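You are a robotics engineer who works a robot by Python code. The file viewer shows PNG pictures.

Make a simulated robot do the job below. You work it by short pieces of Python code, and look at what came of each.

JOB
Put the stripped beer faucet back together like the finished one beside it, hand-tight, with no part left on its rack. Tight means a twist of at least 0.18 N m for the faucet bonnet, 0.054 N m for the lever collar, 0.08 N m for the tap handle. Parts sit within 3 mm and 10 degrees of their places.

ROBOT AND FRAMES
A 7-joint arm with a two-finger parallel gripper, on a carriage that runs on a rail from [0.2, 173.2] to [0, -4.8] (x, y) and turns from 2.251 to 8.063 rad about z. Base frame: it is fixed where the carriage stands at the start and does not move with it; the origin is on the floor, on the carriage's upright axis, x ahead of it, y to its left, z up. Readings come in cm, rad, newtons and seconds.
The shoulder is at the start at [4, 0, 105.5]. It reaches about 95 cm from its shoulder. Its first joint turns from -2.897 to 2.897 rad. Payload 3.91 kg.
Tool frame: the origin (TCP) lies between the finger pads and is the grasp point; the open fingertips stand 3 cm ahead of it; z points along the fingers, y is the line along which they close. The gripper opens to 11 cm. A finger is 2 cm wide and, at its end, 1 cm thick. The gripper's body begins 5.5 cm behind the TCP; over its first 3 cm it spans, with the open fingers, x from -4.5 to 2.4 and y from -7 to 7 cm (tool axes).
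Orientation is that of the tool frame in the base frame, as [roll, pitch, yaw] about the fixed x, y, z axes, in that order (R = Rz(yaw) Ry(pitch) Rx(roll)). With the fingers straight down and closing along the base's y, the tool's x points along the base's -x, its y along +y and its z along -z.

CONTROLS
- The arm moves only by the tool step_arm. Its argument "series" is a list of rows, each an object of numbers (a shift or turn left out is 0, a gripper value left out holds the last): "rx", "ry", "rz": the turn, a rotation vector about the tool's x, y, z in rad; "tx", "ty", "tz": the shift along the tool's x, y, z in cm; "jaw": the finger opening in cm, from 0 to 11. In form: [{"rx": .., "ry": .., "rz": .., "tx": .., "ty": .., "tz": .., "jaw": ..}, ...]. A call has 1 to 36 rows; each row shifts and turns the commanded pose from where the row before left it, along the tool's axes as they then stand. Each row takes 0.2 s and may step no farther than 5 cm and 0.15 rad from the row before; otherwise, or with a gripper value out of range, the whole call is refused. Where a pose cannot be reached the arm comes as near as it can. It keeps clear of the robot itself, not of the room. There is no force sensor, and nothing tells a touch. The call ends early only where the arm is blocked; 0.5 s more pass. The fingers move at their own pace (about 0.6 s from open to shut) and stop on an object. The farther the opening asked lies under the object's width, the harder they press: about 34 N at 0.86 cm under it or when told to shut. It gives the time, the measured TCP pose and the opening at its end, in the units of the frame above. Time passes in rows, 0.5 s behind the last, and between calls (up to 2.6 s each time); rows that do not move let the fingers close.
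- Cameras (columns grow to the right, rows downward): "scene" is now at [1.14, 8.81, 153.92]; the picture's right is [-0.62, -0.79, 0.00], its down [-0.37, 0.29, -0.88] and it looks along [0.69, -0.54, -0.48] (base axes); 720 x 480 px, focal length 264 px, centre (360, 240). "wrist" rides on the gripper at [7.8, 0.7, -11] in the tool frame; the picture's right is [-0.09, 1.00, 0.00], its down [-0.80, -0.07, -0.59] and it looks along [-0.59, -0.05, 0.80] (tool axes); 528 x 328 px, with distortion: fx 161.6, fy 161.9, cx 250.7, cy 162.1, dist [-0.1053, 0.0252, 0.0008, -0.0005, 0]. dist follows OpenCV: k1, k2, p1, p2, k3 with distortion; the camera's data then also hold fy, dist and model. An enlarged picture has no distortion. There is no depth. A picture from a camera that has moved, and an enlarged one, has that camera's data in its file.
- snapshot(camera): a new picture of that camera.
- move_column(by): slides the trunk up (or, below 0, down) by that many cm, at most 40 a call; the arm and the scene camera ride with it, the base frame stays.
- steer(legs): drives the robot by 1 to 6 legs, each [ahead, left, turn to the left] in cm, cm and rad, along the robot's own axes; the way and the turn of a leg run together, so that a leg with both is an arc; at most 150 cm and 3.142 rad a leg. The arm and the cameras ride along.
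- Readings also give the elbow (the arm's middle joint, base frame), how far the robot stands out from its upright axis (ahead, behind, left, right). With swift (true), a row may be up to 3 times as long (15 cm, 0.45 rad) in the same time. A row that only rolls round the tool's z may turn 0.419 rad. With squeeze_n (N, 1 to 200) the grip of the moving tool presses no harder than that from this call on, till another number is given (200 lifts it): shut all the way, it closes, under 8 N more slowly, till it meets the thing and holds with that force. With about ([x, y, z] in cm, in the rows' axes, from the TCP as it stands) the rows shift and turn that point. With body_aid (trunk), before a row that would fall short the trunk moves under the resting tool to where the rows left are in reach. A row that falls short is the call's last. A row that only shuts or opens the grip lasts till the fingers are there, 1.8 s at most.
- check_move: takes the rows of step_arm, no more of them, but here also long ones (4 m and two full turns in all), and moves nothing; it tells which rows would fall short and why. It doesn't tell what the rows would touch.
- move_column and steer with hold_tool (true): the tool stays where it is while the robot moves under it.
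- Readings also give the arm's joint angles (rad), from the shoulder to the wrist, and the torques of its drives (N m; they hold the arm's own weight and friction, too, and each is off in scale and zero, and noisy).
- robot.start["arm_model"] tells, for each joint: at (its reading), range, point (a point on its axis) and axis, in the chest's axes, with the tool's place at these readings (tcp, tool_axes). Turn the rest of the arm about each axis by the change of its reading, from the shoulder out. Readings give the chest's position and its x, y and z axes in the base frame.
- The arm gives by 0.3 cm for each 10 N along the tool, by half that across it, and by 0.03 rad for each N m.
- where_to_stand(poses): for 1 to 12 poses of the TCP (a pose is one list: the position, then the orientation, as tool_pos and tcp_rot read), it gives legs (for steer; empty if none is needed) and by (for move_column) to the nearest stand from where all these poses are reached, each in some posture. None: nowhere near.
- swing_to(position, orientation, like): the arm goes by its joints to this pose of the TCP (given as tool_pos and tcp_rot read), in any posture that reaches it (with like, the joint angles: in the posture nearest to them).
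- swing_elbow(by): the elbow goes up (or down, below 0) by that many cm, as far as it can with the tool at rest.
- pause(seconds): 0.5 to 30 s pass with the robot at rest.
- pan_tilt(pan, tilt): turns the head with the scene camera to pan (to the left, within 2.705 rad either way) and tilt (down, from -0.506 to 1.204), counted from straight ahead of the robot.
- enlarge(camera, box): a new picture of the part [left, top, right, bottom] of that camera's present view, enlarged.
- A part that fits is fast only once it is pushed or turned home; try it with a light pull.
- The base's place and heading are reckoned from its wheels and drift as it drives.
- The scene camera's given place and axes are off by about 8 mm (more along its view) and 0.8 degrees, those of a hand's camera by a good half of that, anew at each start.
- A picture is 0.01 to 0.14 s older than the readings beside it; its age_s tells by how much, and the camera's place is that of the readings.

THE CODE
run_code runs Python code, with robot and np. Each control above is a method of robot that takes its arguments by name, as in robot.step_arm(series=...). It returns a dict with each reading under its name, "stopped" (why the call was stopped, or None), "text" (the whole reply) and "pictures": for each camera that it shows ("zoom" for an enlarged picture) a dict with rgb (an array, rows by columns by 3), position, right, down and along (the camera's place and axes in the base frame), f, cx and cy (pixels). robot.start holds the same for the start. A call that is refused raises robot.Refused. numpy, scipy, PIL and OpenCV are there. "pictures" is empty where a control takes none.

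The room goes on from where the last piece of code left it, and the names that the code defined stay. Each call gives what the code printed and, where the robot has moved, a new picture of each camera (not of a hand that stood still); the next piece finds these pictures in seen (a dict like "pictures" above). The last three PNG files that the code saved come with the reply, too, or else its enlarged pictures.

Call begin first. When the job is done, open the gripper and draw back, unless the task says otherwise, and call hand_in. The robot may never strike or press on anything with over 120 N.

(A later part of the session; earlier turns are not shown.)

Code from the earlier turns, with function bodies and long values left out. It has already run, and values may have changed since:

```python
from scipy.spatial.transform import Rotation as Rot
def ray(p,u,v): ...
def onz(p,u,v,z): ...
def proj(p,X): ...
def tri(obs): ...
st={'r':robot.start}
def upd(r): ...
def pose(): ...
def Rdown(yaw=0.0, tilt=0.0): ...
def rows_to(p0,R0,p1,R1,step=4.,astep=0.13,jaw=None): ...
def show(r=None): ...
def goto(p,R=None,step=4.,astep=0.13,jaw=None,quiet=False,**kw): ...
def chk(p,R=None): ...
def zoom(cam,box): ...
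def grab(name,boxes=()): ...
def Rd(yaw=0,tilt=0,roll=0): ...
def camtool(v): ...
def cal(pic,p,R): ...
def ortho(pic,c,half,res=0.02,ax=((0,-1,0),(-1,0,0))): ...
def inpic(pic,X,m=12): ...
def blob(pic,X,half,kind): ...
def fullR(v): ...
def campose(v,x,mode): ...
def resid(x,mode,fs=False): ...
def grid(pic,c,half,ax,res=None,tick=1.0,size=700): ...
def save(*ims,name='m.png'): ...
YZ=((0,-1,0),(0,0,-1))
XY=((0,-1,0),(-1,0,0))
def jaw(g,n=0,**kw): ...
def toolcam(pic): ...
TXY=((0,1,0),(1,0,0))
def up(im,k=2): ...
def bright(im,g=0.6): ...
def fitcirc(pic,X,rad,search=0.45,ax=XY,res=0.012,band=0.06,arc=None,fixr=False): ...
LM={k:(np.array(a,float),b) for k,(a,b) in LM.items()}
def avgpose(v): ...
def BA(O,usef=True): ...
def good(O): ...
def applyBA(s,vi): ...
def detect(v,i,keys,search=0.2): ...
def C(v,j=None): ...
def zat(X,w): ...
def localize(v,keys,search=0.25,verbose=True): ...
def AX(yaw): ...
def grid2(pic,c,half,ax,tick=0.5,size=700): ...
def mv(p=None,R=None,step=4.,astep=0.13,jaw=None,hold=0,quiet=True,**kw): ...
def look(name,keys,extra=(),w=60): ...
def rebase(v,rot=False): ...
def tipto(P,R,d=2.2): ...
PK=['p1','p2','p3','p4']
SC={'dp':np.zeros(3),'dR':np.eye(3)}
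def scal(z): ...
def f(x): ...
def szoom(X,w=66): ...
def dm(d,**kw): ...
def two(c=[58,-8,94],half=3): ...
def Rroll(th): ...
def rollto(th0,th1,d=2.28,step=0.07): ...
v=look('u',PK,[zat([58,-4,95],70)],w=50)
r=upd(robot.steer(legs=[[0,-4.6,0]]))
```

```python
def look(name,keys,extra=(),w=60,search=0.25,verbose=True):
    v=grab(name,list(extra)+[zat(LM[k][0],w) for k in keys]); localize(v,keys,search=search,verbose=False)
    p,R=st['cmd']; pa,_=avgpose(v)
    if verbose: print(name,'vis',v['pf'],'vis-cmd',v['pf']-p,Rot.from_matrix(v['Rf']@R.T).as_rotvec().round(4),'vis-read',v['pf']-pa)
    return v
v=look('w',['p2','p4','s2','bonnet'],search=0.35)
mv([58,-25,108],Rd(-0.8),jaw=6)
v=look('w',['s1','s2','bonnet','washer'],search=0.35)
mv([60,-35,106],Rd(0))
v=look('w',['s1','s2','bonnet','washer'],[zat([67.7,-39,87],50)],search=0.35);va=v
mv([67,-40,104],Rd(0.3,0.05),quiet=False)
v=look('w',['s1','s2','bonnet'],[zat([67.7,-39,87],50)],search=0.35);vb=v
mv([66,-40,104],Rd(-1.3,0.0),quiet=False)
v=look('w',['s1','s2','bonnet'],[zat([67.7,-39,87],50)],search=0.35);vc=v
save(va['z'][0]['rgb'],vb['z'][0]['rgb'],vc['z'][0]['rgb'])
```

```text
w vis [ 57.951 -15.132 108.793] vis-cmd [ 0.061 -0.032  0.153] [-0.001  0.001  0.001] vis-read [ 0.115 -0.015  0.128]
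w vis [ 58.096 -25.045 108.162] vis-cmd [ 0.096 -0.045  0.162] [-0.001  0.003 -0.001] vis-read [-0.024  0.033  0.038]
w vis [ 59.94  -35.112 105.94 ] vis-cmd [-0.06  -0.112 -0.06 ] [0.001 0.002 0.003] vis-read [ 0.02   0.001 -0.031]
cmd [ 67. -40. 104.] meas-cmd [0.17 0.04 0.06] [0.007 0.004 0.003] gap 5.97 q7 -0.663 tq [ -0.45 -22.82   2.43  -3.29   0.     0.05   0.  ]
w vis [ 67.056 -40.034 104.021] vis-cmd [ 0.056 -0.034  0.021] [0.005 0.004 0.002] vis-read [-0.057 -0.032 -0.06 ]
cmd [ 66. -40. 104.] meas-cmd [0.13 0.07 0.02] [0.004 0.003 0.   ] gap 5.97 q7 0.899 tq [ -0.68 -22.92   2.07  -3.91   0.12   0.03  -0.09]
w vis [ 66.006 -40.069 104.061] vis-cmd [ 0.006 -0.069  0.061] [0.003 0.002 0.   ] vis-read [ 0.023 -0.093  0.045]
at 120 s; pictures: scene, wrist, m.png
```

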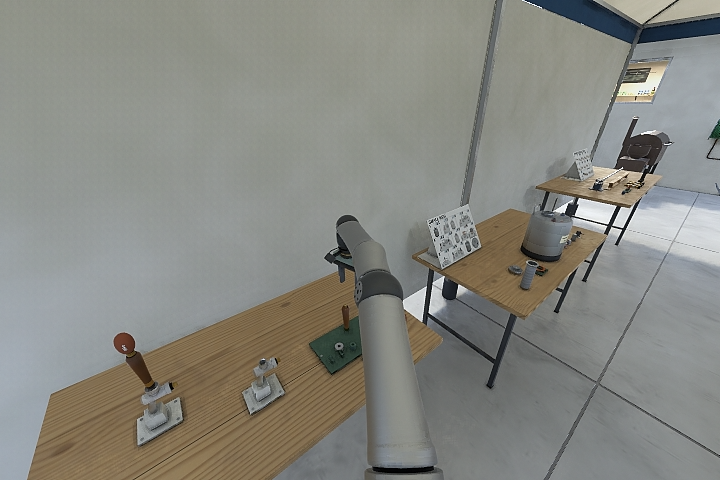

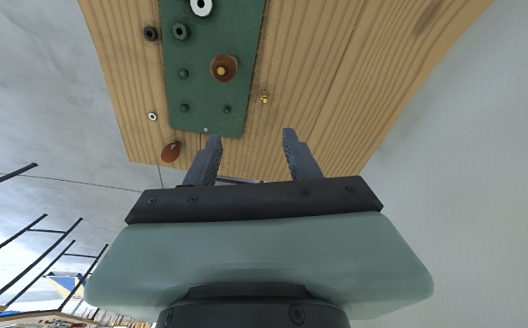

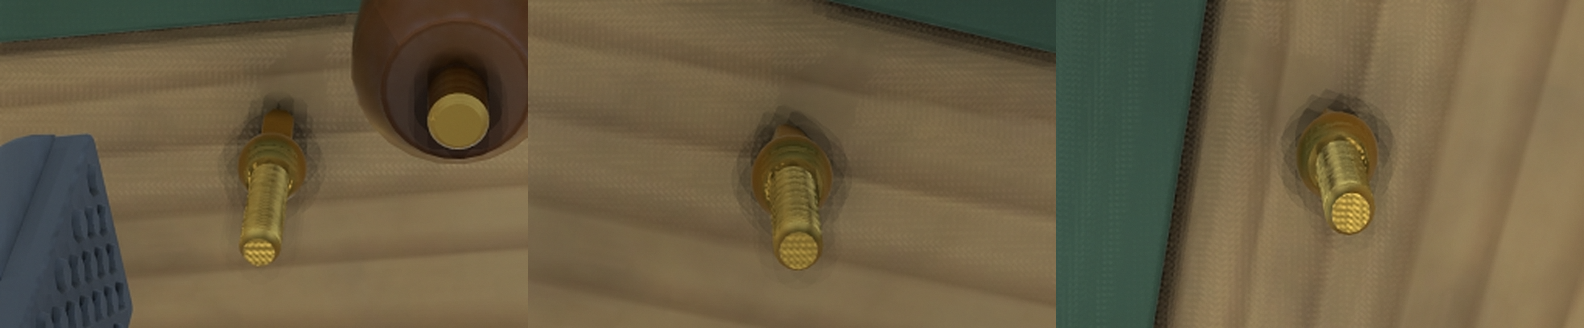

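```python
Lt,e=tri([(C(va,0),259,253),(C(vb,0),270,251),(C(vc,0),295,213)]);print(Lt,e)
mv([70,-27,104],Rd(-np.pi/2,0.3))
print(chk([70,-28,93],Rd(-np.pi/2,0.8)))
mv([70,-28,93],Rd(-np.pi/2,0.8),step=2,quiet=False)
vd=look('w',['s1','s2','bonnet'],[zat([67.7,-39,87],75)])
zz=zoom('scene',[325,295,385,335])
save(bright(grid2(C(vd,0),[Lt[0],Lt[1],87.2],3.5,((-1,0,0),(0,0,-1))),0.7),zz['rgb'])
```

```text
[ 67.961 -39.019  89.825] [0.003, 0.003, 0.005]
every row is in reach
cmd [ 70. -28.  93.] meas-cmd [ 0.07 -0.03 -0.06] [-0.002  0.002  0.   ] gap 5.97 q7 1.972 tq [ -1.21 -22.25  -1.76  -3.58  -0.71   0.35   0.02]
w vis [ 69.968 -28.142  93.02 ] vis-cmd [-0.032 -0.142  0.02 ] [-0.002  0.002  0.001] vis-read [ 0.017 -0.082  0.042]
at 123 s; pictures: scene, wrist, m.png
```

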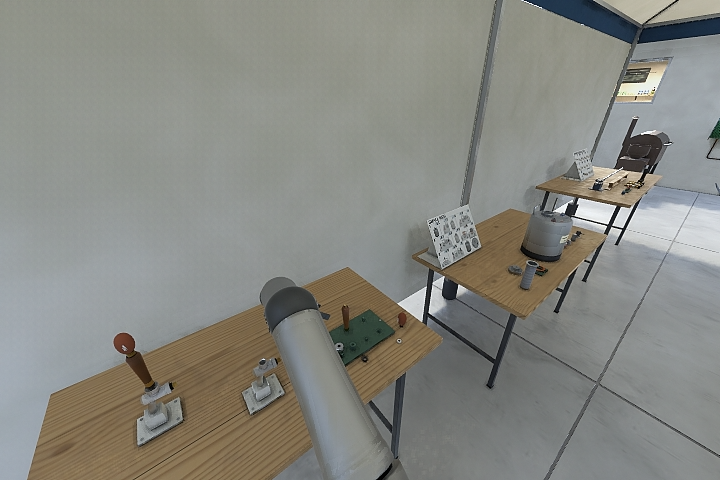

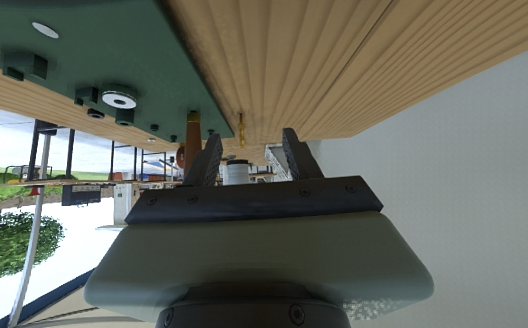

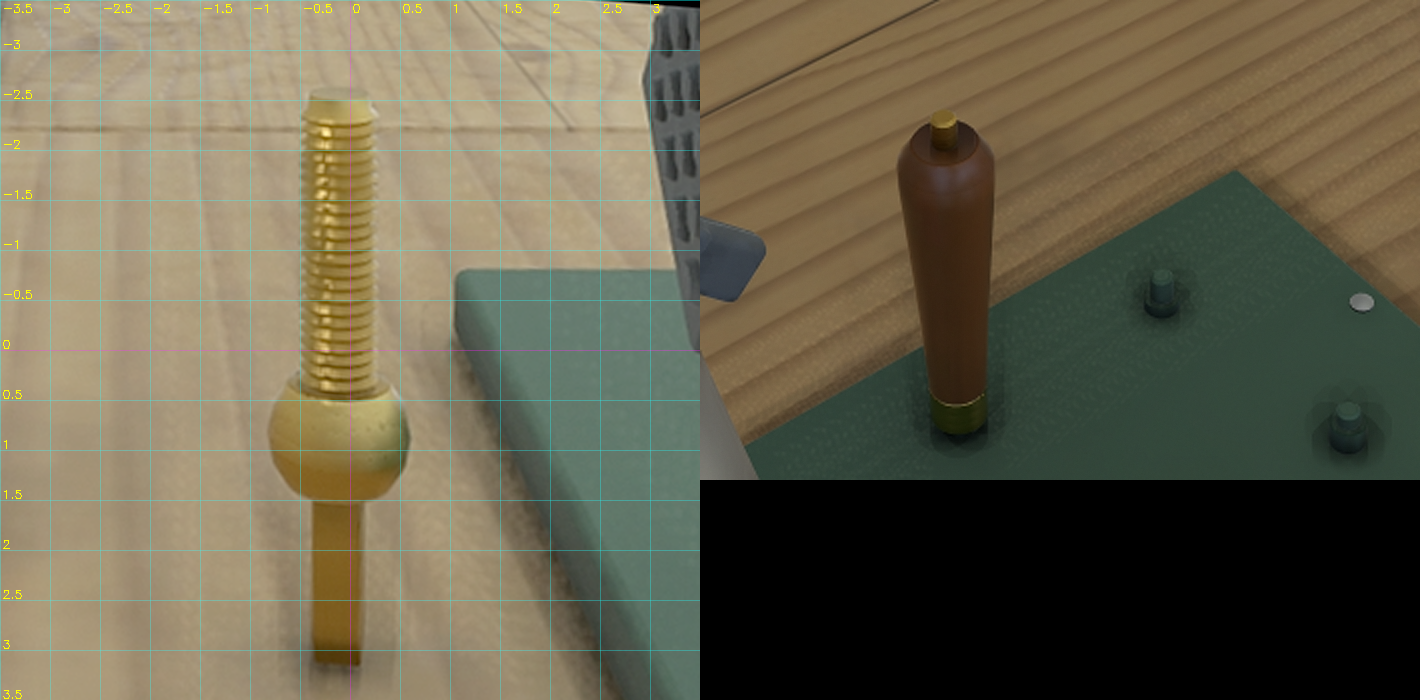

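```python
ims=[]
for v in (va,vb,vd):
    ims.append(bright(grid2(C(v,0),[Lt[0],Lt[1],84.2],1.2,XY,tick=0.2,size=500),0.6)); print(C(v,0)['position']-Lt)
save(*ims)
save(up(bright(va['z'][0]['rgb'][60:220,200:360]),4),up(bright(vb['z'][0]['rgb'][60:220,190:350]),4),name='m2.png')
```

```text
[-15.672   4.558  27.426]
[-8.916 -2.868 25.117]
[ 2.683 24.331  5.53 ]
at 123 s; pictures: m.png, m2.png
```

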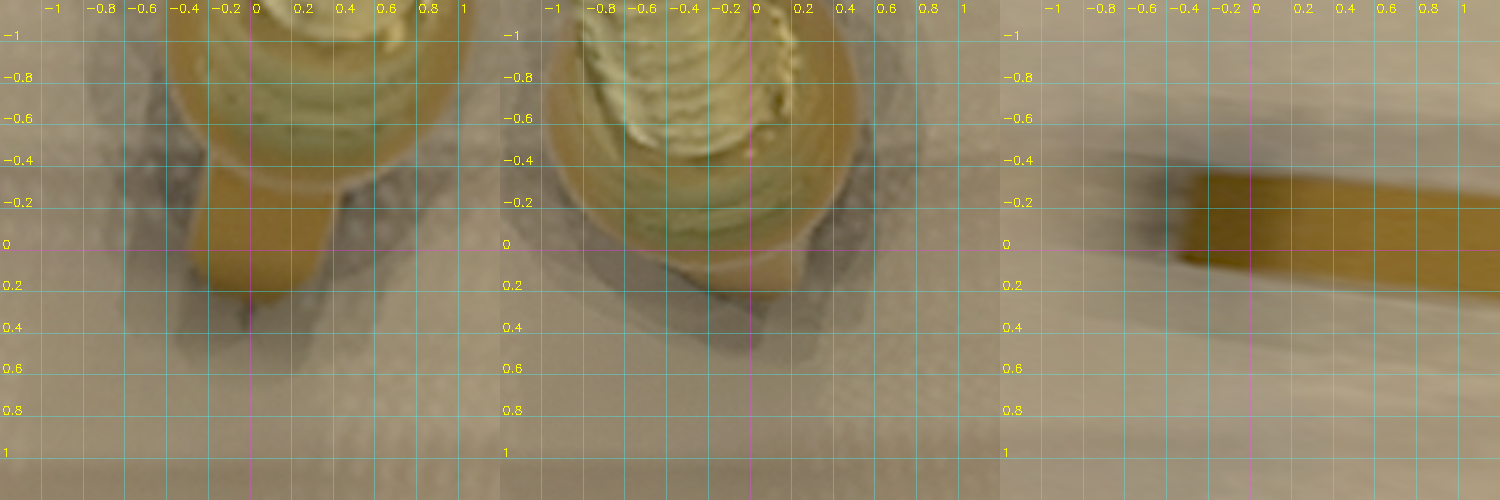

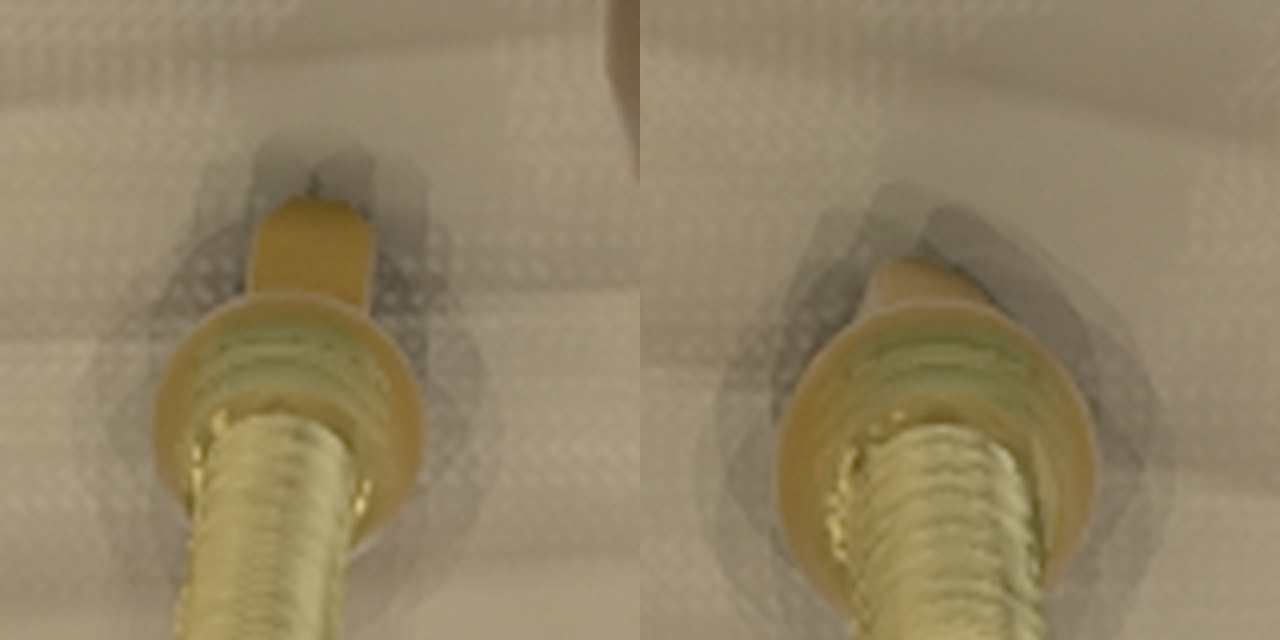

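```python
mv([70,-27,104],Rd(-np.pi/2,0.3),step=3)
RL=Rd(-0.2,0.0)
mv([68,-37,106],RL,step=3,jaw=3)
print(chk([67.96,-39.02,90.5],RL))
mv([67.96,-39.02,98],RL,step=2,hold=1,quiet=False)
v=look('x',['s1','s2','bonnet'],[zat([68,-39,88],70)]);rebase(v,True)
mv([67.96,-39.02,94],RL,step=1.5,hold=4,quiet=False)
v=look('x',['s1','bonnet'],[zat([68,-39,88],70)])
save(grid2(C(v,0),Lt,2,AX(-0.2)),up(v['z'][0]['rgb']))
```

```text
every row is in reach
cmd [ 67.96 -39.02  98.  ] meas-cmd [ 0.01 -0.12 -0.01] [ 0.001 -0.    -0.001] gap 2.96 q7 -0.134 tq [ -0.93 -23.13   2.24  -3.29   0.16   0.12  -0.04]
x vis [ 67.856 -39.126  98.008] vis-cmd [-0.104 -0.106  0.008] [ 0.     0.001 -0.002] vis-read [-0.132  0.026 -0.003]
cmd [ 67.96 -39.02  94.  ] meas-cmd [0.15 0.04 0.04] [-0.     0.001 -0.005] gap 2.96 q7 -0.122 tq [ -0.63 -23.66   2.88  -3.16   0.02   0.11  -0.03]
x vis [ 68.05 -38.93  94.03] vis-cmd [0.09 0.09 0.03] [-0.     0.001 -0.003] vis-read [-0.114  0.011  0.004]
at 130 s; pictures: scene, wrist, m.png
```

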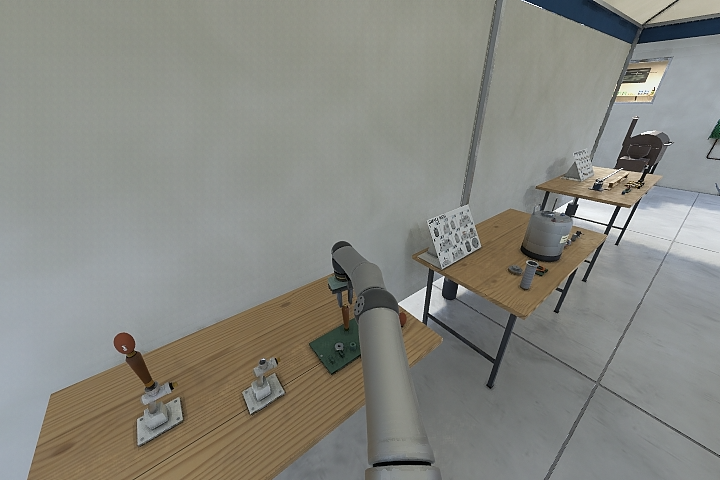

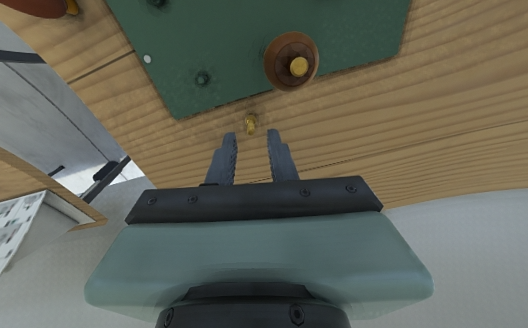

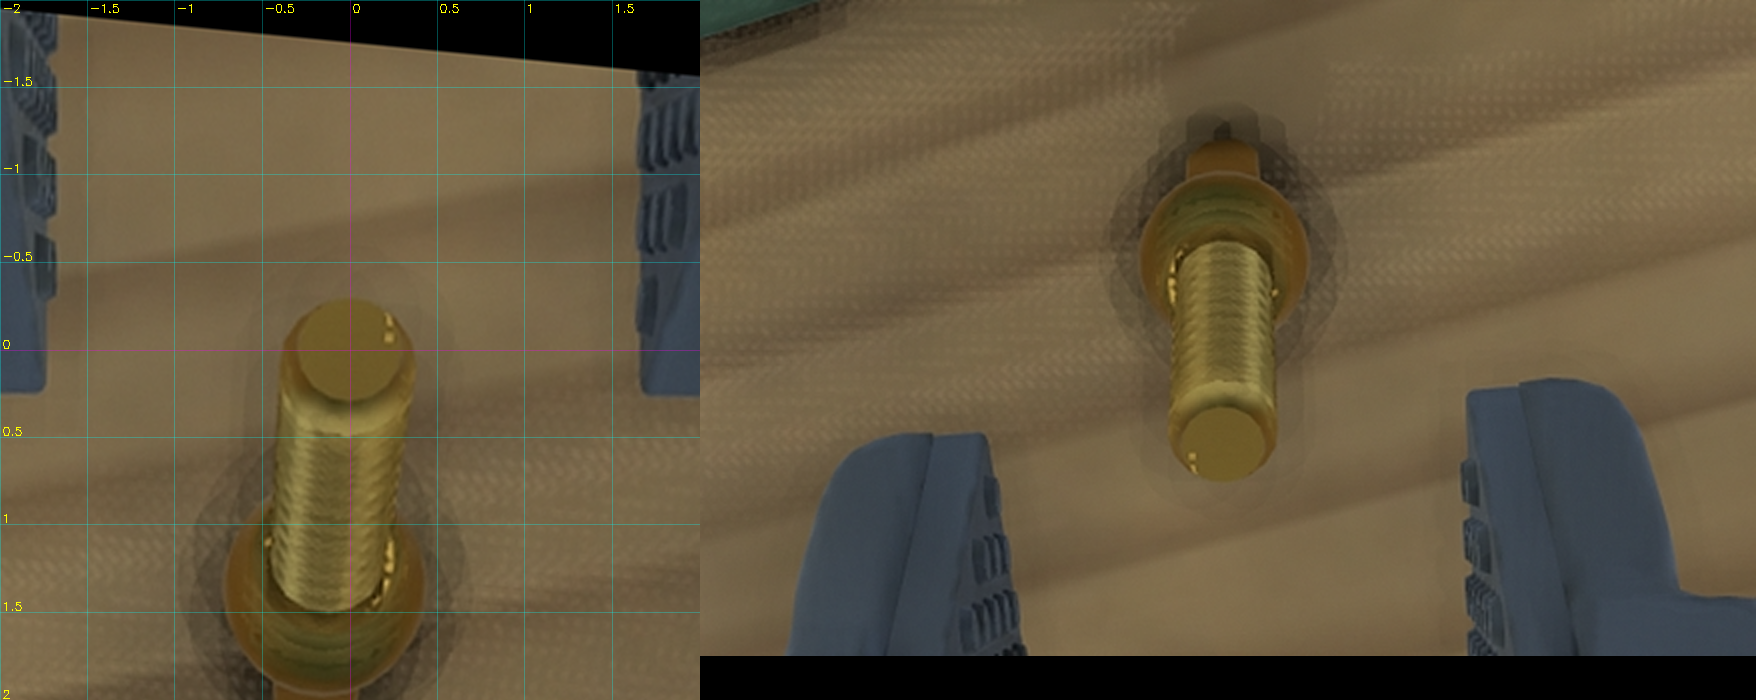

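```python
LM['ltop']=(np.array([67.96,-39.02,89.8]),0.3)
rebase(v)
mv([67.96,-39.02,90.5],RL,step=0.7,hold=2,quiet=False)
v=look('x',['ltop','s1'],[zat([68,-39,88],70)])
save(grid2(toolcam(v['z'][0]),[0,0,0.7],2,TXY),up(v['z'][0]['rgb']))
```

```text
cmd [ 67.96 -39.02  90.5 ] meas-cmd [ 0.05 -0.11  0.09] [-0.     0.001 -0.005] gap 2.96 q7 -0.124 tq [ -0.75 -23.56   2.52  -3.25   0.08   0.12  -0.04]
x vis [ 67.885 -39.168  90.594] vis-cmd [-0.075 -0.148  0.094] [ 0.001  0.002 -0.003] vis-read [-0.085 -0.064  0.002]
at 131 s; pictures: scene, wrist, m.png
```

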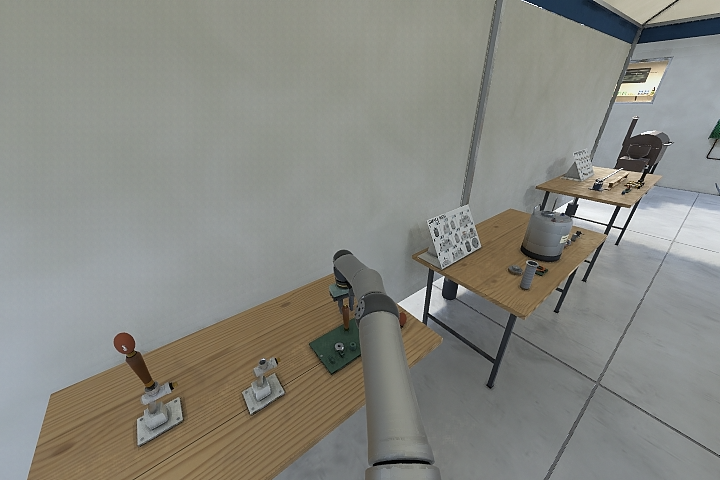

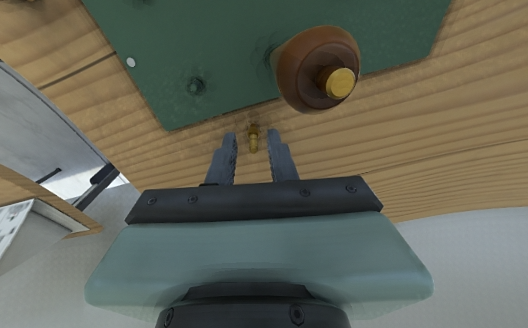

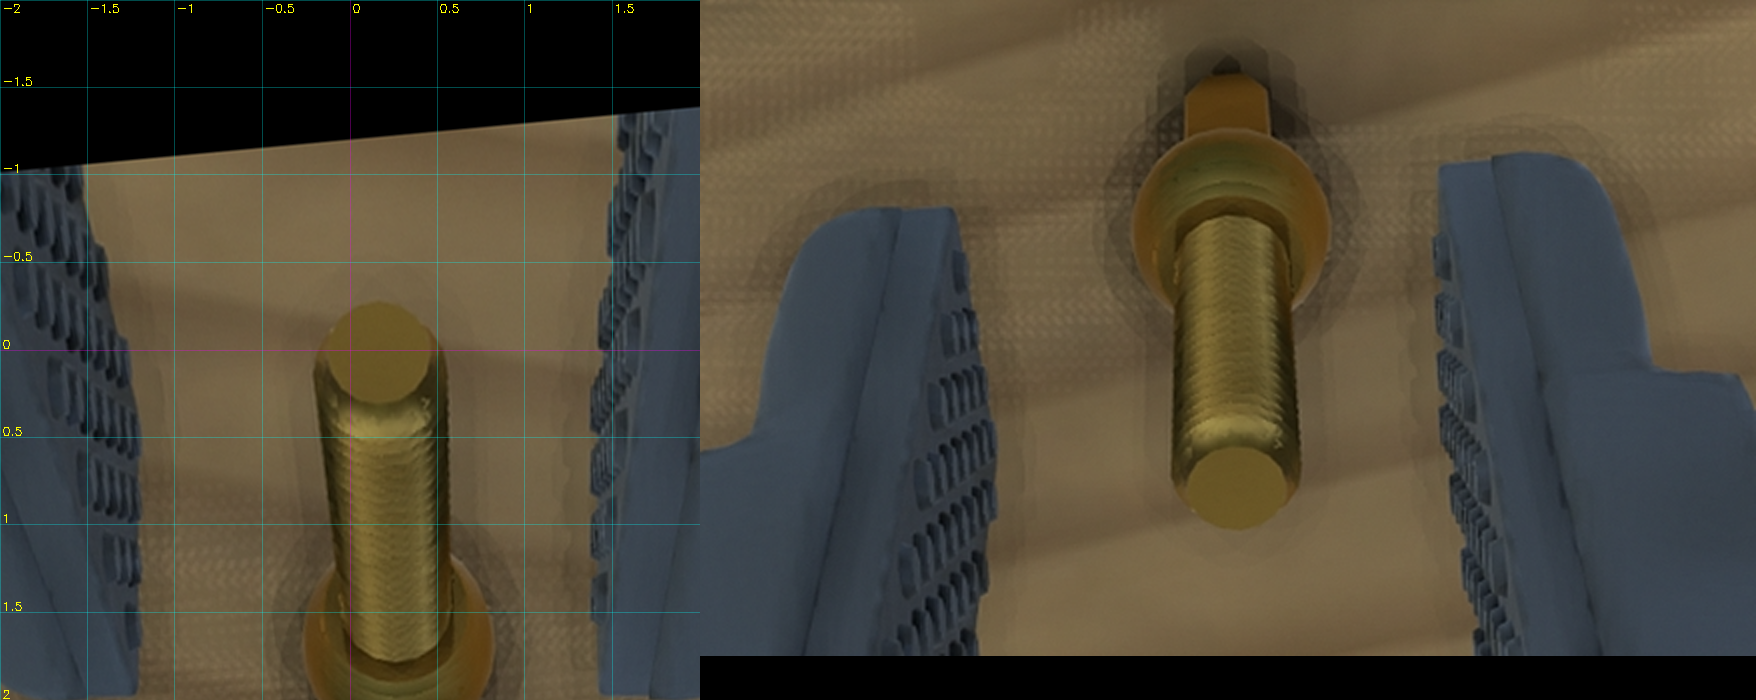

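```python
dm([0.06,0.15,-0.05],jaw=1.6,hold=3)
v=look('x',['ltop','s1'],[zat([68,-39,88],70)])
im1=grid2(toolcam(v['z'][0]),[0,0,0.7],2,TXY,size=500)
d=np.array([67.96,-39.02,0])-v['pf']*[1,1,0]
if np.linalg.norm(d)>0.04: dm(d,hold=1)
r=jaw(0,3,squeeze_n=6);print(r['finger_gap'])
r=jaw(0,3,squeeze_n=25);print(r['finger_gap'])
v=look('x',['s1'],[zat([68,-39,88],70)])
save(im1,grid2(toolcam(v['z'][0]),[0,0,0.7],2,TXY,size=500))
```

```text
x vis [ 67.91  -39.001  90.491] vis-cmd [-0.11  -0.131  0.041] [-0.002  0.001 -0.003] vis-read [-0.116 -0.035  0.06 ]
0.61
0.61
x vis [ 68.001 -38.99   90.497] vis-cmd [-0.069 -0.1    0.047] [-0.     0.002 -0.002] vis-read [-0.114  0.028 -0.006]
at 136 s; pictures: scene, wrist, m.png
```

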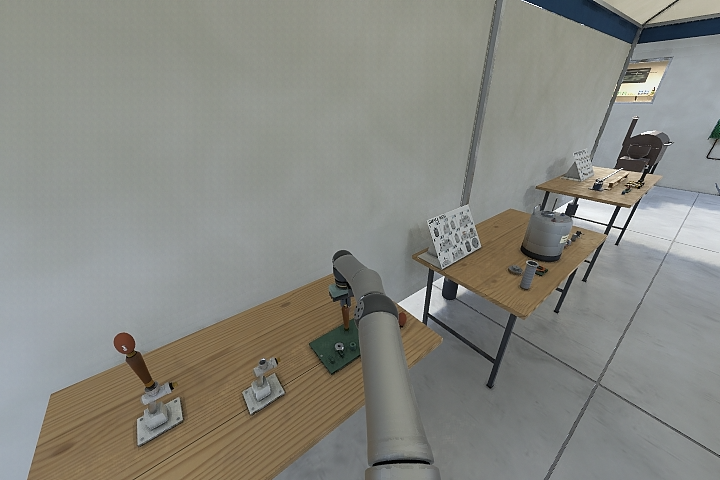

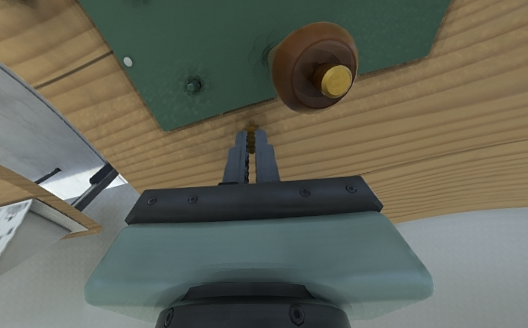

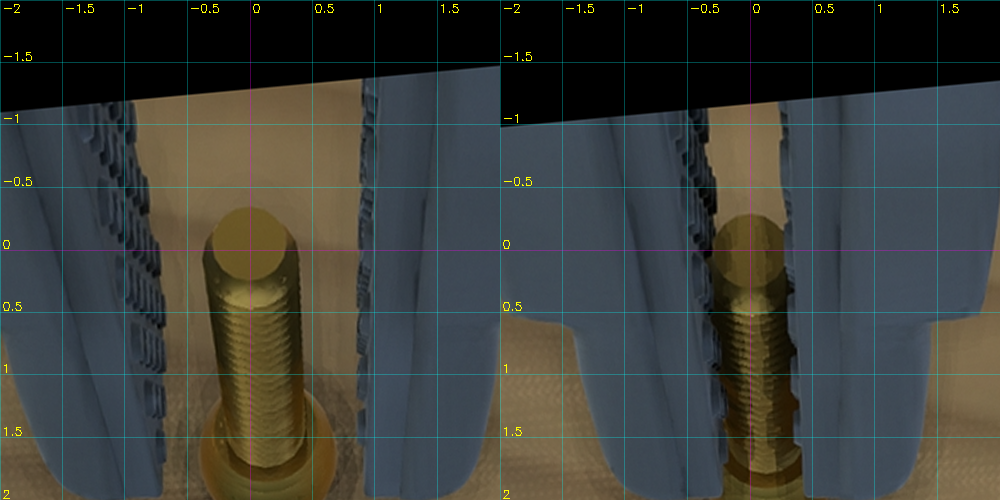

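```python
dm([0,0,4],step=1); dm([0,0,12],step=3)
mv([60,-15,107],Rd(0),step=3)
mv([57.98,-3.92,104.5],Rd(0),step=2,hold=2,quiet=False)
S0=robot.snapshot(camera='scene')['pictures']['scene'];print(S0['position'])
def screg(keys=PK):
    z=zoom('scene',np.r_[proj(scal(S0),[58,-2,88])[0]-[45,30],proj(scal(S0),[58,-2,88])[0]+[45,30]])
    ob=[]
    for k in keys:
        res,im=fitcirc(scal(z),LM[k][0],LM[k][1],search=0.25,band=0.1,fixr=True)
        if res and res[2]>0.5: ob.append(res[0]-LM[k][0]); print(k,(res[0]-LM[k][0]).round(2),round(res[2],2))
    d=np.median(ob,0); SC['dp']=SC['dp']-d; return d
print(screg())
v=look('y',PK,[zat([58,-3.92,98],60)],w=50)
zz=szoom([58,-3.92,99],60)
save(up(v['z'][0]['rgb']),grid2(zz,[57.98,-3.92,99],4,YZ))
```

```text
cmd [ 57.98  -3.92 104.5 ] meas-cmd [ 0.13 -0.13 -0.19] [-0.005  0.002  0.004] gap 0.61 q7 0.382 tq [ -0.36 -14.95   4.37  -3.56   0.21   0.16  -0.05]
[  1.15   4.24 159.95]
p1 [-0.01 -0.08  0.  ] 0.65
p2 [ 0.05 -0.07  0.  ] 0.6
p3 [-0.03 -0.07  0.  ] 0.67
p4 [-0.01 -0.05  0.  ] 0.67
[-0.01  -0.066  0.   ]
y vis [ 58.063  -4.033 104.377] vis-cmd [ 0.083 -0.113 -0.123] [-0.005  0.002  0.002] vis-read [-0.04   0.034 -0.028]
at 142 s; pictures: scene, wrist, m.png
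```

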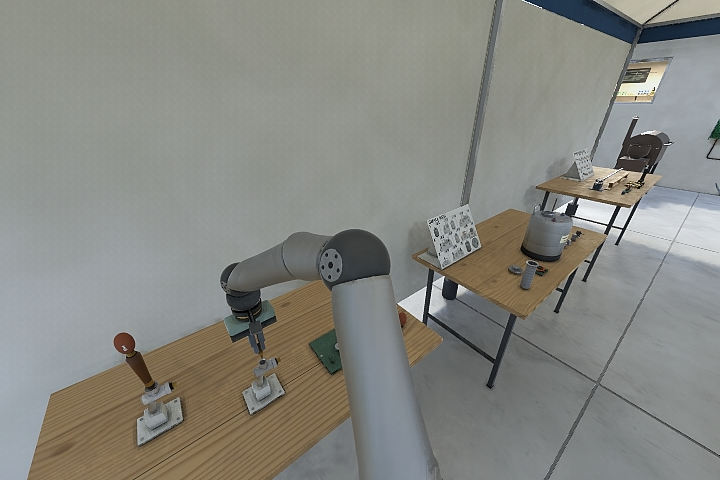

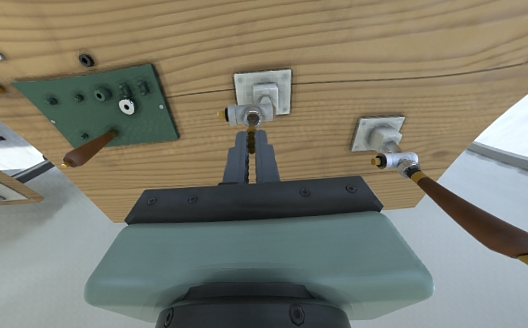

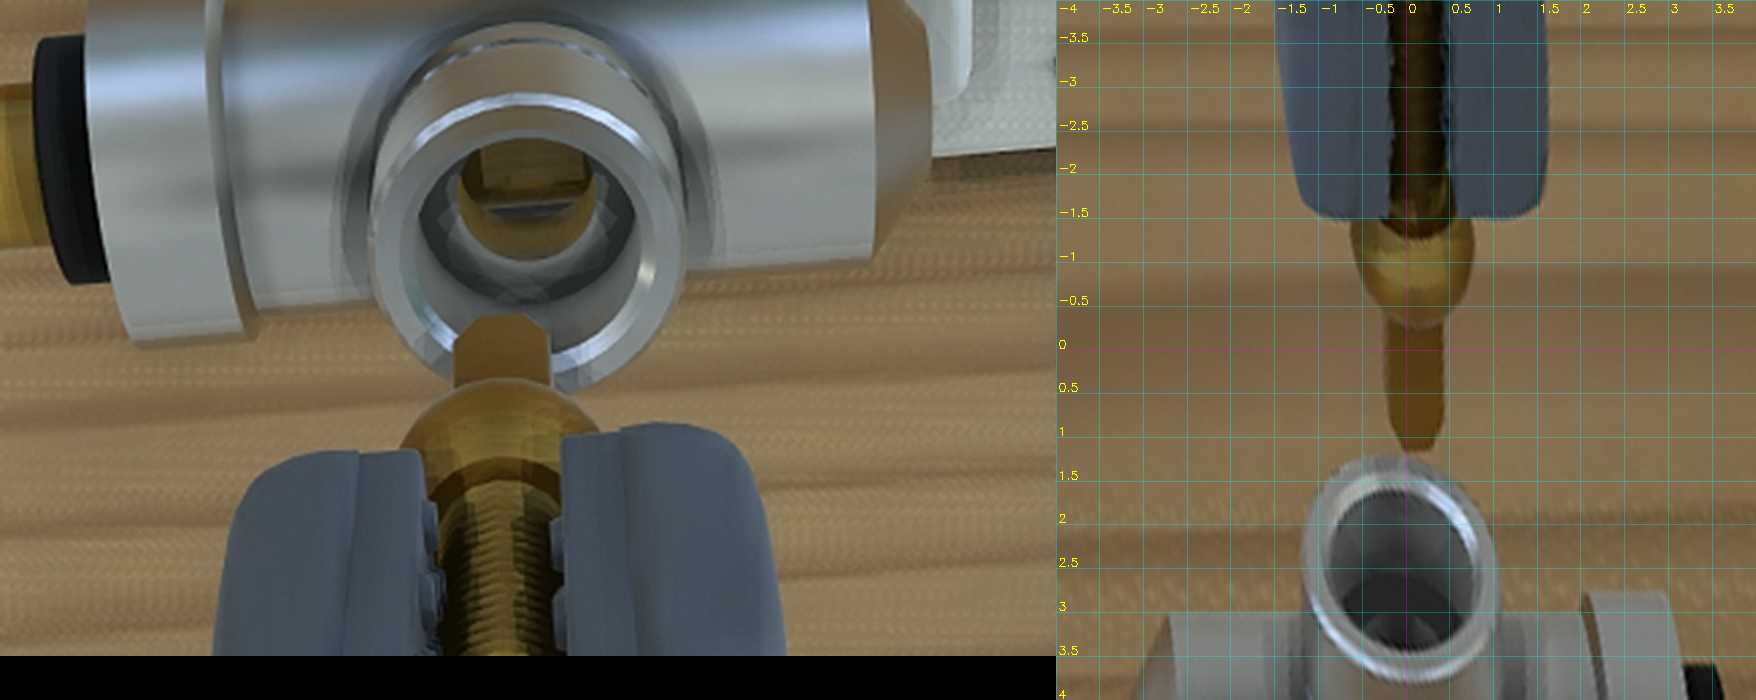

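```python
def spin(yaw,dz=0,hold=1,quiet=True,astep=0.35,**kw):
    p0,Ra=st['cmd']; y0=st.get('yaw',0.); d=yaw-y0
    n=max(1,int(np.ceil(abs(d)/astep)))
    rows=[dict(rz=-d/n,tz=-dz/n)]*n+[dict(tx=0.)]*hold
    while rows:
        r=upd(robot.step_arm(series=rows[:36],**kw));rows=rows[36:]
        if r['stopped']: print('STOP',r['text']);break
    st['cmd']=(p0+Ra[:,2]*(-dz),Ra@Rot.from_euler('z',-d).as_matrix());st['yaw']=yaw
    pm,Rm=pose()
    if not quiet: print('yaw',round(yaw,3),'meas-cmd',pm-st['cmd'][0],Rot.from_matrix(Rm@st['cmd'][1].T).as_rotvec().round(3),'gap',r['finger_gap'],'q7',r['joint angles'][6],'tq',np.array(r['joint torques']))
    return r
st['yaw']=0.
dm([0,0,2.5])
cdir=scal(S0)['position']-[58,-3.92,0];az=np.arctan2(-cdir[1],-cdir[0]);print(az)
SV=((np.sin(az),-np.cos(az),0),(0,0,-1))
ims=[];W=[]
for dl in (-np.pi/2,-0.5,-0.25,0,0.25,0.5):
    spin(az+np.pi/2+dl,hold=2)
    zz=szoom([58,-3.92,102],50)
    im,_=ortho(zz,[57.98,-3.92,102.3],2.4,0.01,SV);ims.append(bright(im[:,120:360],0.7));W.append((dl,im))
save(*ims)
```

```text
-0.14657030949762662
at 148 s; pictures: scene, wrist, m.png
```

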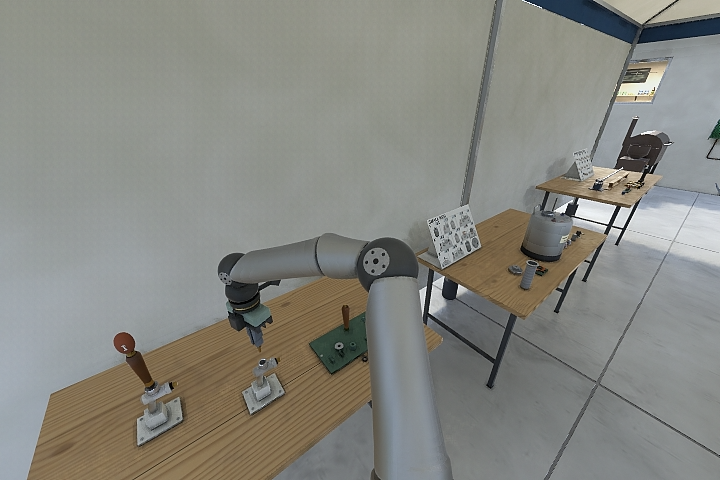

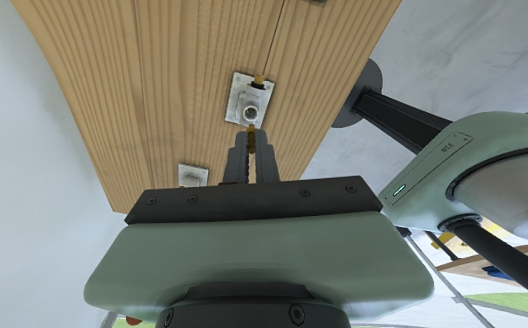

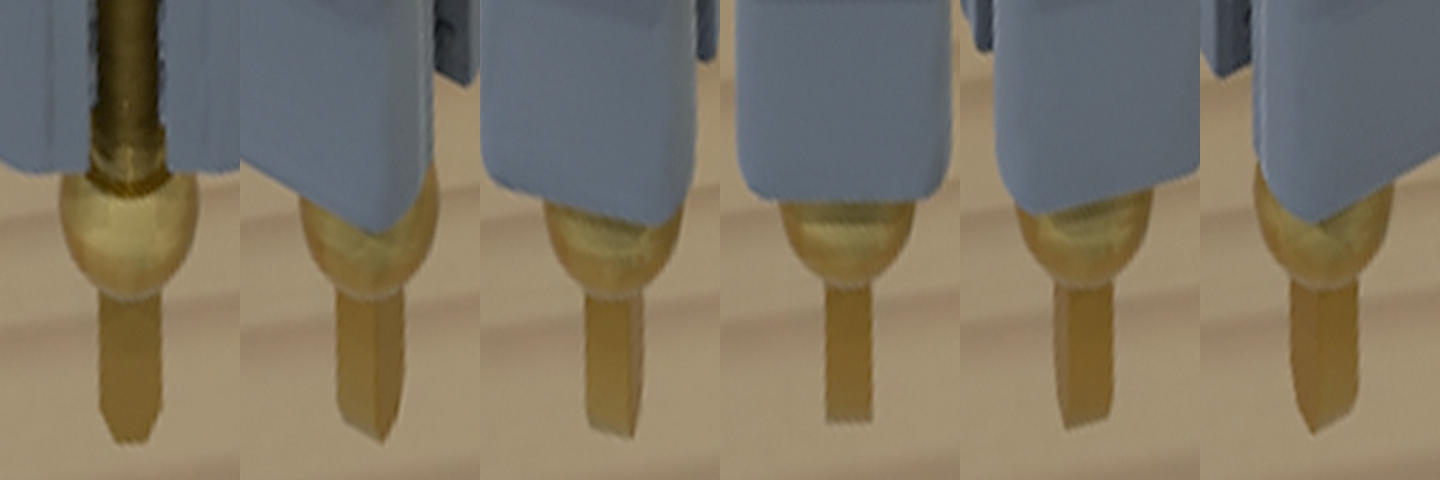

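```python
spin(0,hold=1)
def servo(target,keys,d=0.,off=(0,0),tol=0.025,n=4,extra=(),rot=True,zt=0.08):
    # bring the point at tool (off,d) to target, with the tool's z vertical
    for i in range(n):
        v=look('s',keys,extra,w=50,verbose=False)
        P=v['pf']+v['Rf']@np.array([off[0],off[1],d]); e=np.array(target)-P
        tl=np.cross(v['Rf'][:,2],[0,0,-1.])
        print('err',e.round(3),'tilt',tl[:2].round(4))
        if np.abs(e[:2]).max()<tol and abs(e[2])<zt: break
        if i==n-1: break
        p0,Ra=st['cmd']
        if rot and np.linalg.norm(tl)>0.004:
            dR=Rot.from_rotvec(tl).as_matrix(); mv(p0+e-(dR@Ra-Ra)@np.array([0,0,d]),dR@Ra,hold=1,step=1)
        else: mv(p0+e,hold=1,step=1)
    return v
SL=np.array([57.96,-3.90])
dm([0,0,-3.5],step=1.5)
v=servo([*SL,97.0],PK,6.3,(0.04,0.0),extra=[zat([58,-3.92,97],60)])
zz=szoom([58,-3.92,97],50)
save(grid2(C(v,0),[*SL,97.0],1.5,XY,tick=0.25),grid2(zz,[*SL,97.5],2.5,YZ))
```

```text
err [-0.036  0.203 -0.09 ] tilt [-0.    -0.001]
err [-0.019 -0.024 -0.013] tilt [-0.    -0.001]
at 151 s; pictures: scene, wrist, m.png
```

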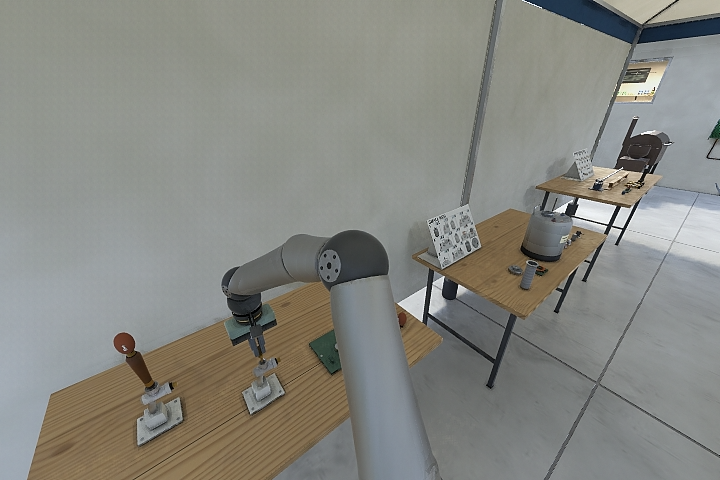

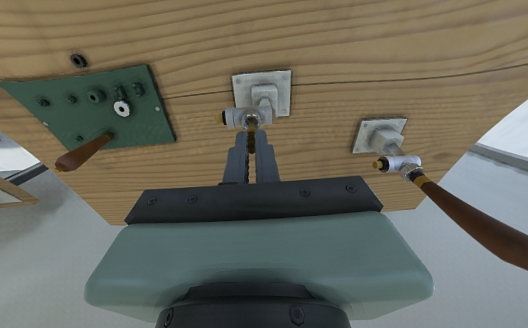

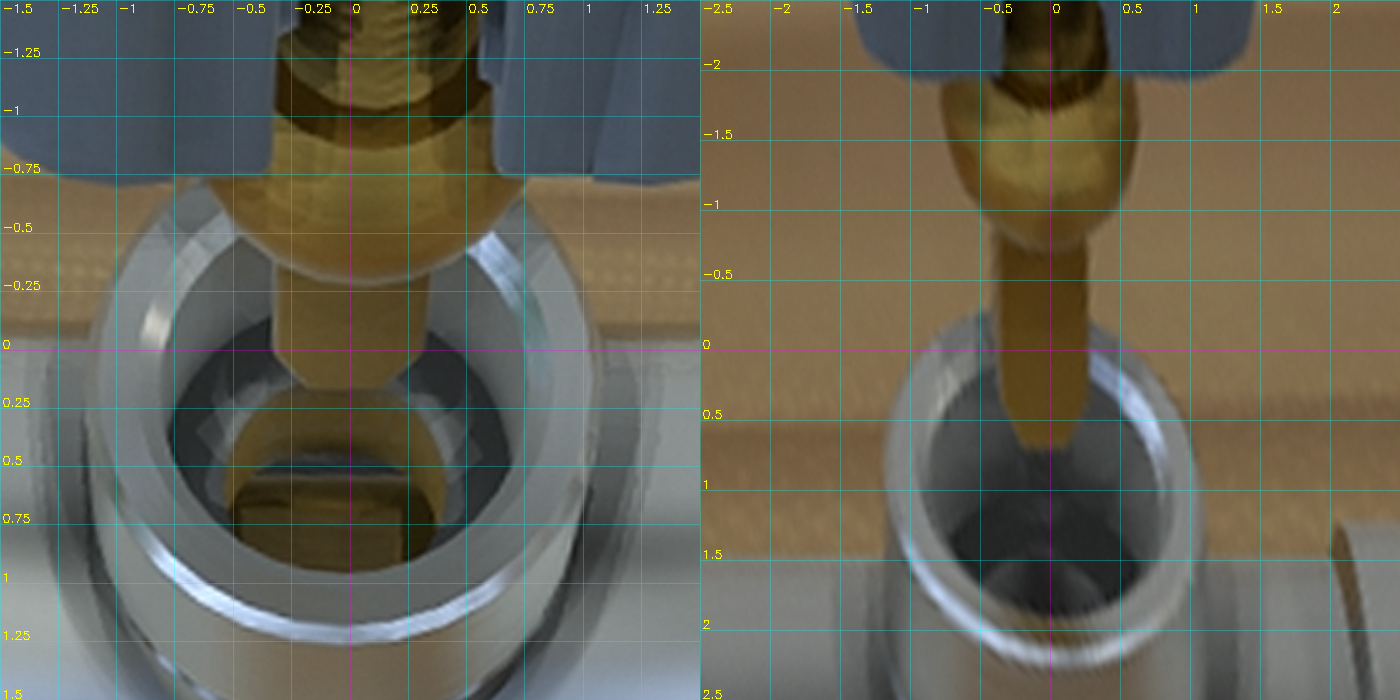

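```python
dm([0,0,-2.0],step=0.5,hold=1)
v=servo([*SL,95.0],PK,6.3,(0.04,0.0))
def tip(v,d,off=(0,0)): return v['pf']+v['Rf']@np.array([off[0],off[1],d])
def press(n,dz,d,off=(0,0),lim=0.15,keys=PK):
    v=look('s',keys,w=50,verbose=False); z0=v['pf'][2]-st['cmd'][0][2]
    print('start',tip(v,d,off),np.array(st['r']['joint torques']))
    for i in range(n):
        dm([0,0,-dz],step=0.1,hold=1)
        v=look('s',keys,w=50,verbose=False); lag=v['pf'][2]-st['cmd'][0][2]-z0
        print('tip',tip(v,d,off),'lag %.2f'%lag,np.array(st['r']['joint torques']))
        if lag>lim: break
    return v
v=press(8,0.25,6.3,(0.04,0))
z=zoom('wrist',zat([58,-3.92,97],60));zz=szoom([58,-3.92,97],50)
save(up(z['rgb']),grid2(zz,[*SL,97.5],2.5,YZ))
```

```text
err [ 0.05  -0.027  0.009] tilt [ 0.    -0.001]
err [-0.01   0.026  0.005] tilt [-0.001 -0.   ]
err [-0.033  0.052  0.025] tilt [-0.001 -0.   ]
err [-0.003 -0.108 -0.094] tilt [-0.001  0.   ]
start [57.963 -3.791 95.097] [ -0.78 -15.57   4.04  -3.04   0.03   0.12   0.01]
tip [57.995 -3.8   94.806] lag -0.04 [ -0.92 -15.59   3.86  -3.03   0.04   0.08   0.04]
tip [57.914 -3.879 94.588] lag -0.01 [ -1.04 -15.46   4.1   -2.89   0.04   0.13  -0.03]
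tip [57.985 -3.801 94.338] lag -0.01 [ -0.58 -15.79   4.09  -2.94   0.06   0.08  -0.01]
tip [57.866 -3.857 94.123] lag 0.03 [ -1.26 -15.15   3.86  -3.14   0.12   0.19  -0.08]
tip [57.93  -3.795 93.875] lag 0.03 [ -0.4  -15.77   3.77  -3.08   0.04   0.05  -0.12]
tip [57.991 -3.884 93.69 ] lag 0.09 [ -1.9  -14.46   4.46  -1.24   0.62   0.32   0.03]
tip [57.992 -3.908 93.688] lag 0.34 [ -1.38 -12.75   3.59  -0.99   0.58   0.27  -0.06]
at 161 s; pictures: scene, wrist, m.png
```

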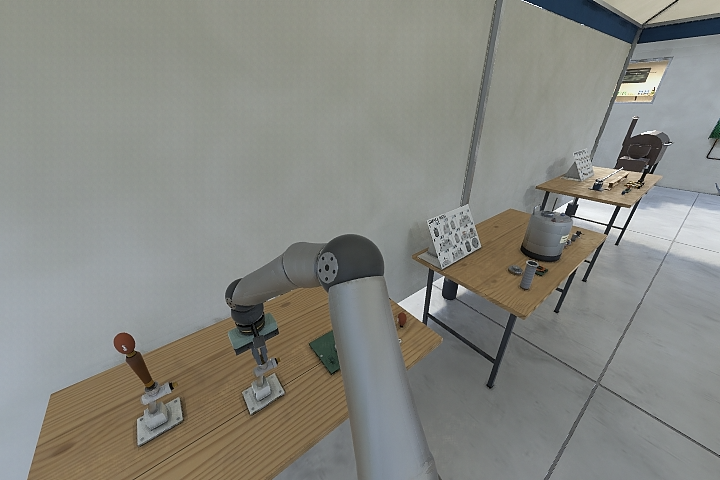

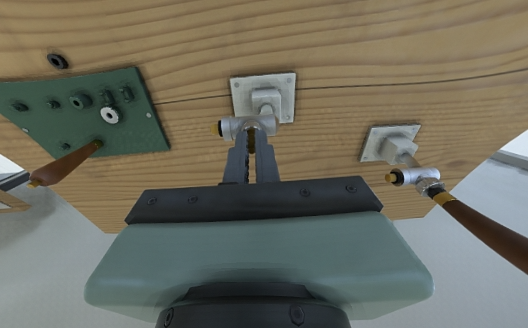

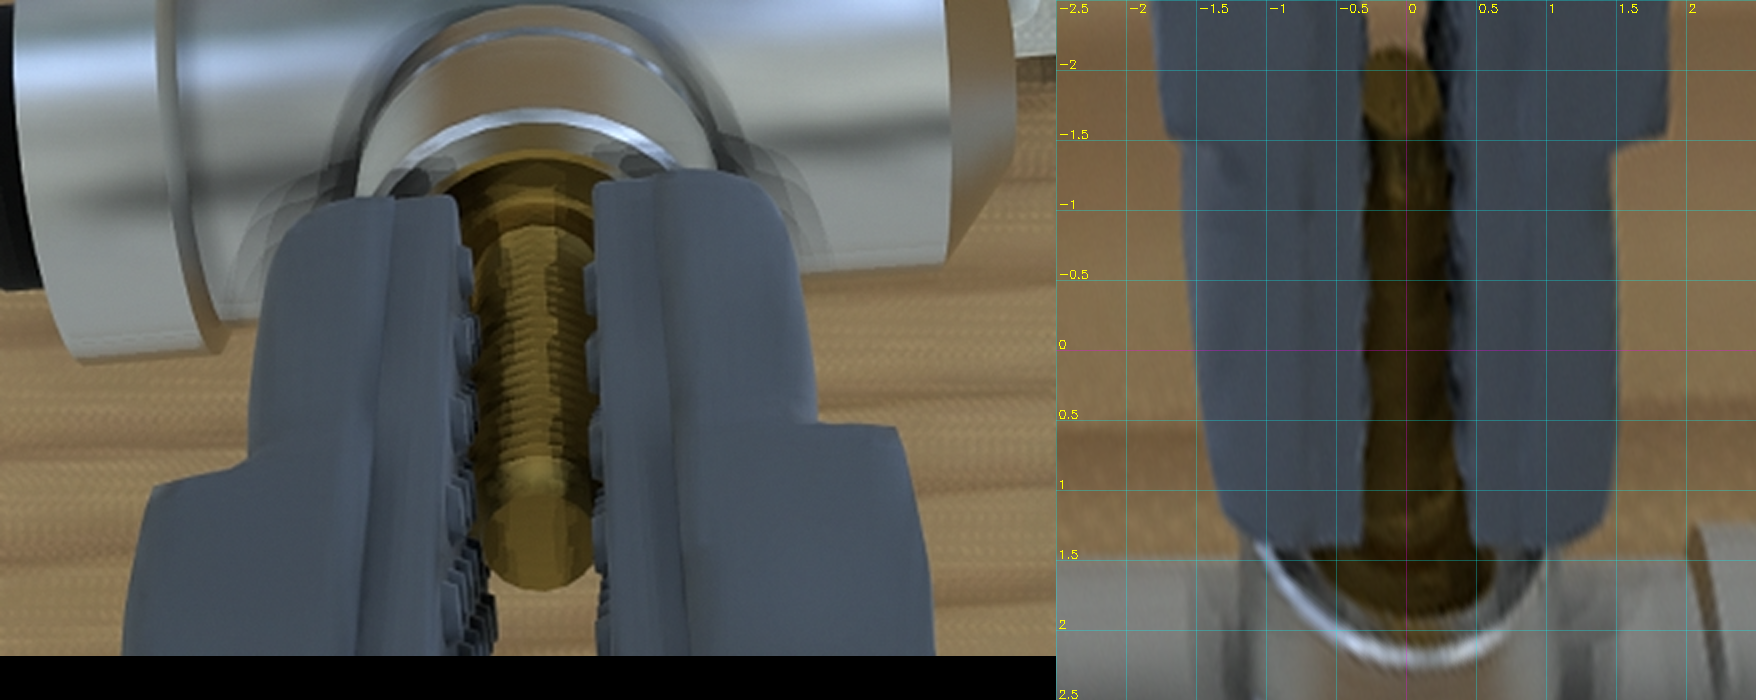

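```python
dm([0,0,0.25],step=0.1,hold=1,quiet=False)
jaw(1.2,1);jaw(3,0)
dm([0,0,5],step=1.5,hold=2)
v=look('z',PK,[zat([58,-3.92,98],60)],w=50)
zz=szoom([58,-3.92,97.5],50)
save(grid2(C(v,0),[*SL,99.3],1.6,XY,tick=0.25),grid2(zz,[*SL,97.5],2.5,YZ))
```

```text
cmd [57.951 -3.667 99.949] meas-cmd [ 0.049 -0.163  0.041] [-0.002  0.001  0.002] gap 0.61 q7 0.422 tq [ -2.2  -14.3    5.12  -1.89   0.67  -0.01   0.02]
z vis [ 57.86   -3.844 104.881] vis-cmd [-0.091 -0.177 -0.068] [-0.002  0.     0.001] vis-read [ 0.029 -0.095 -0.037]
at 164 s; pictures: scene, wrist, m.png
```

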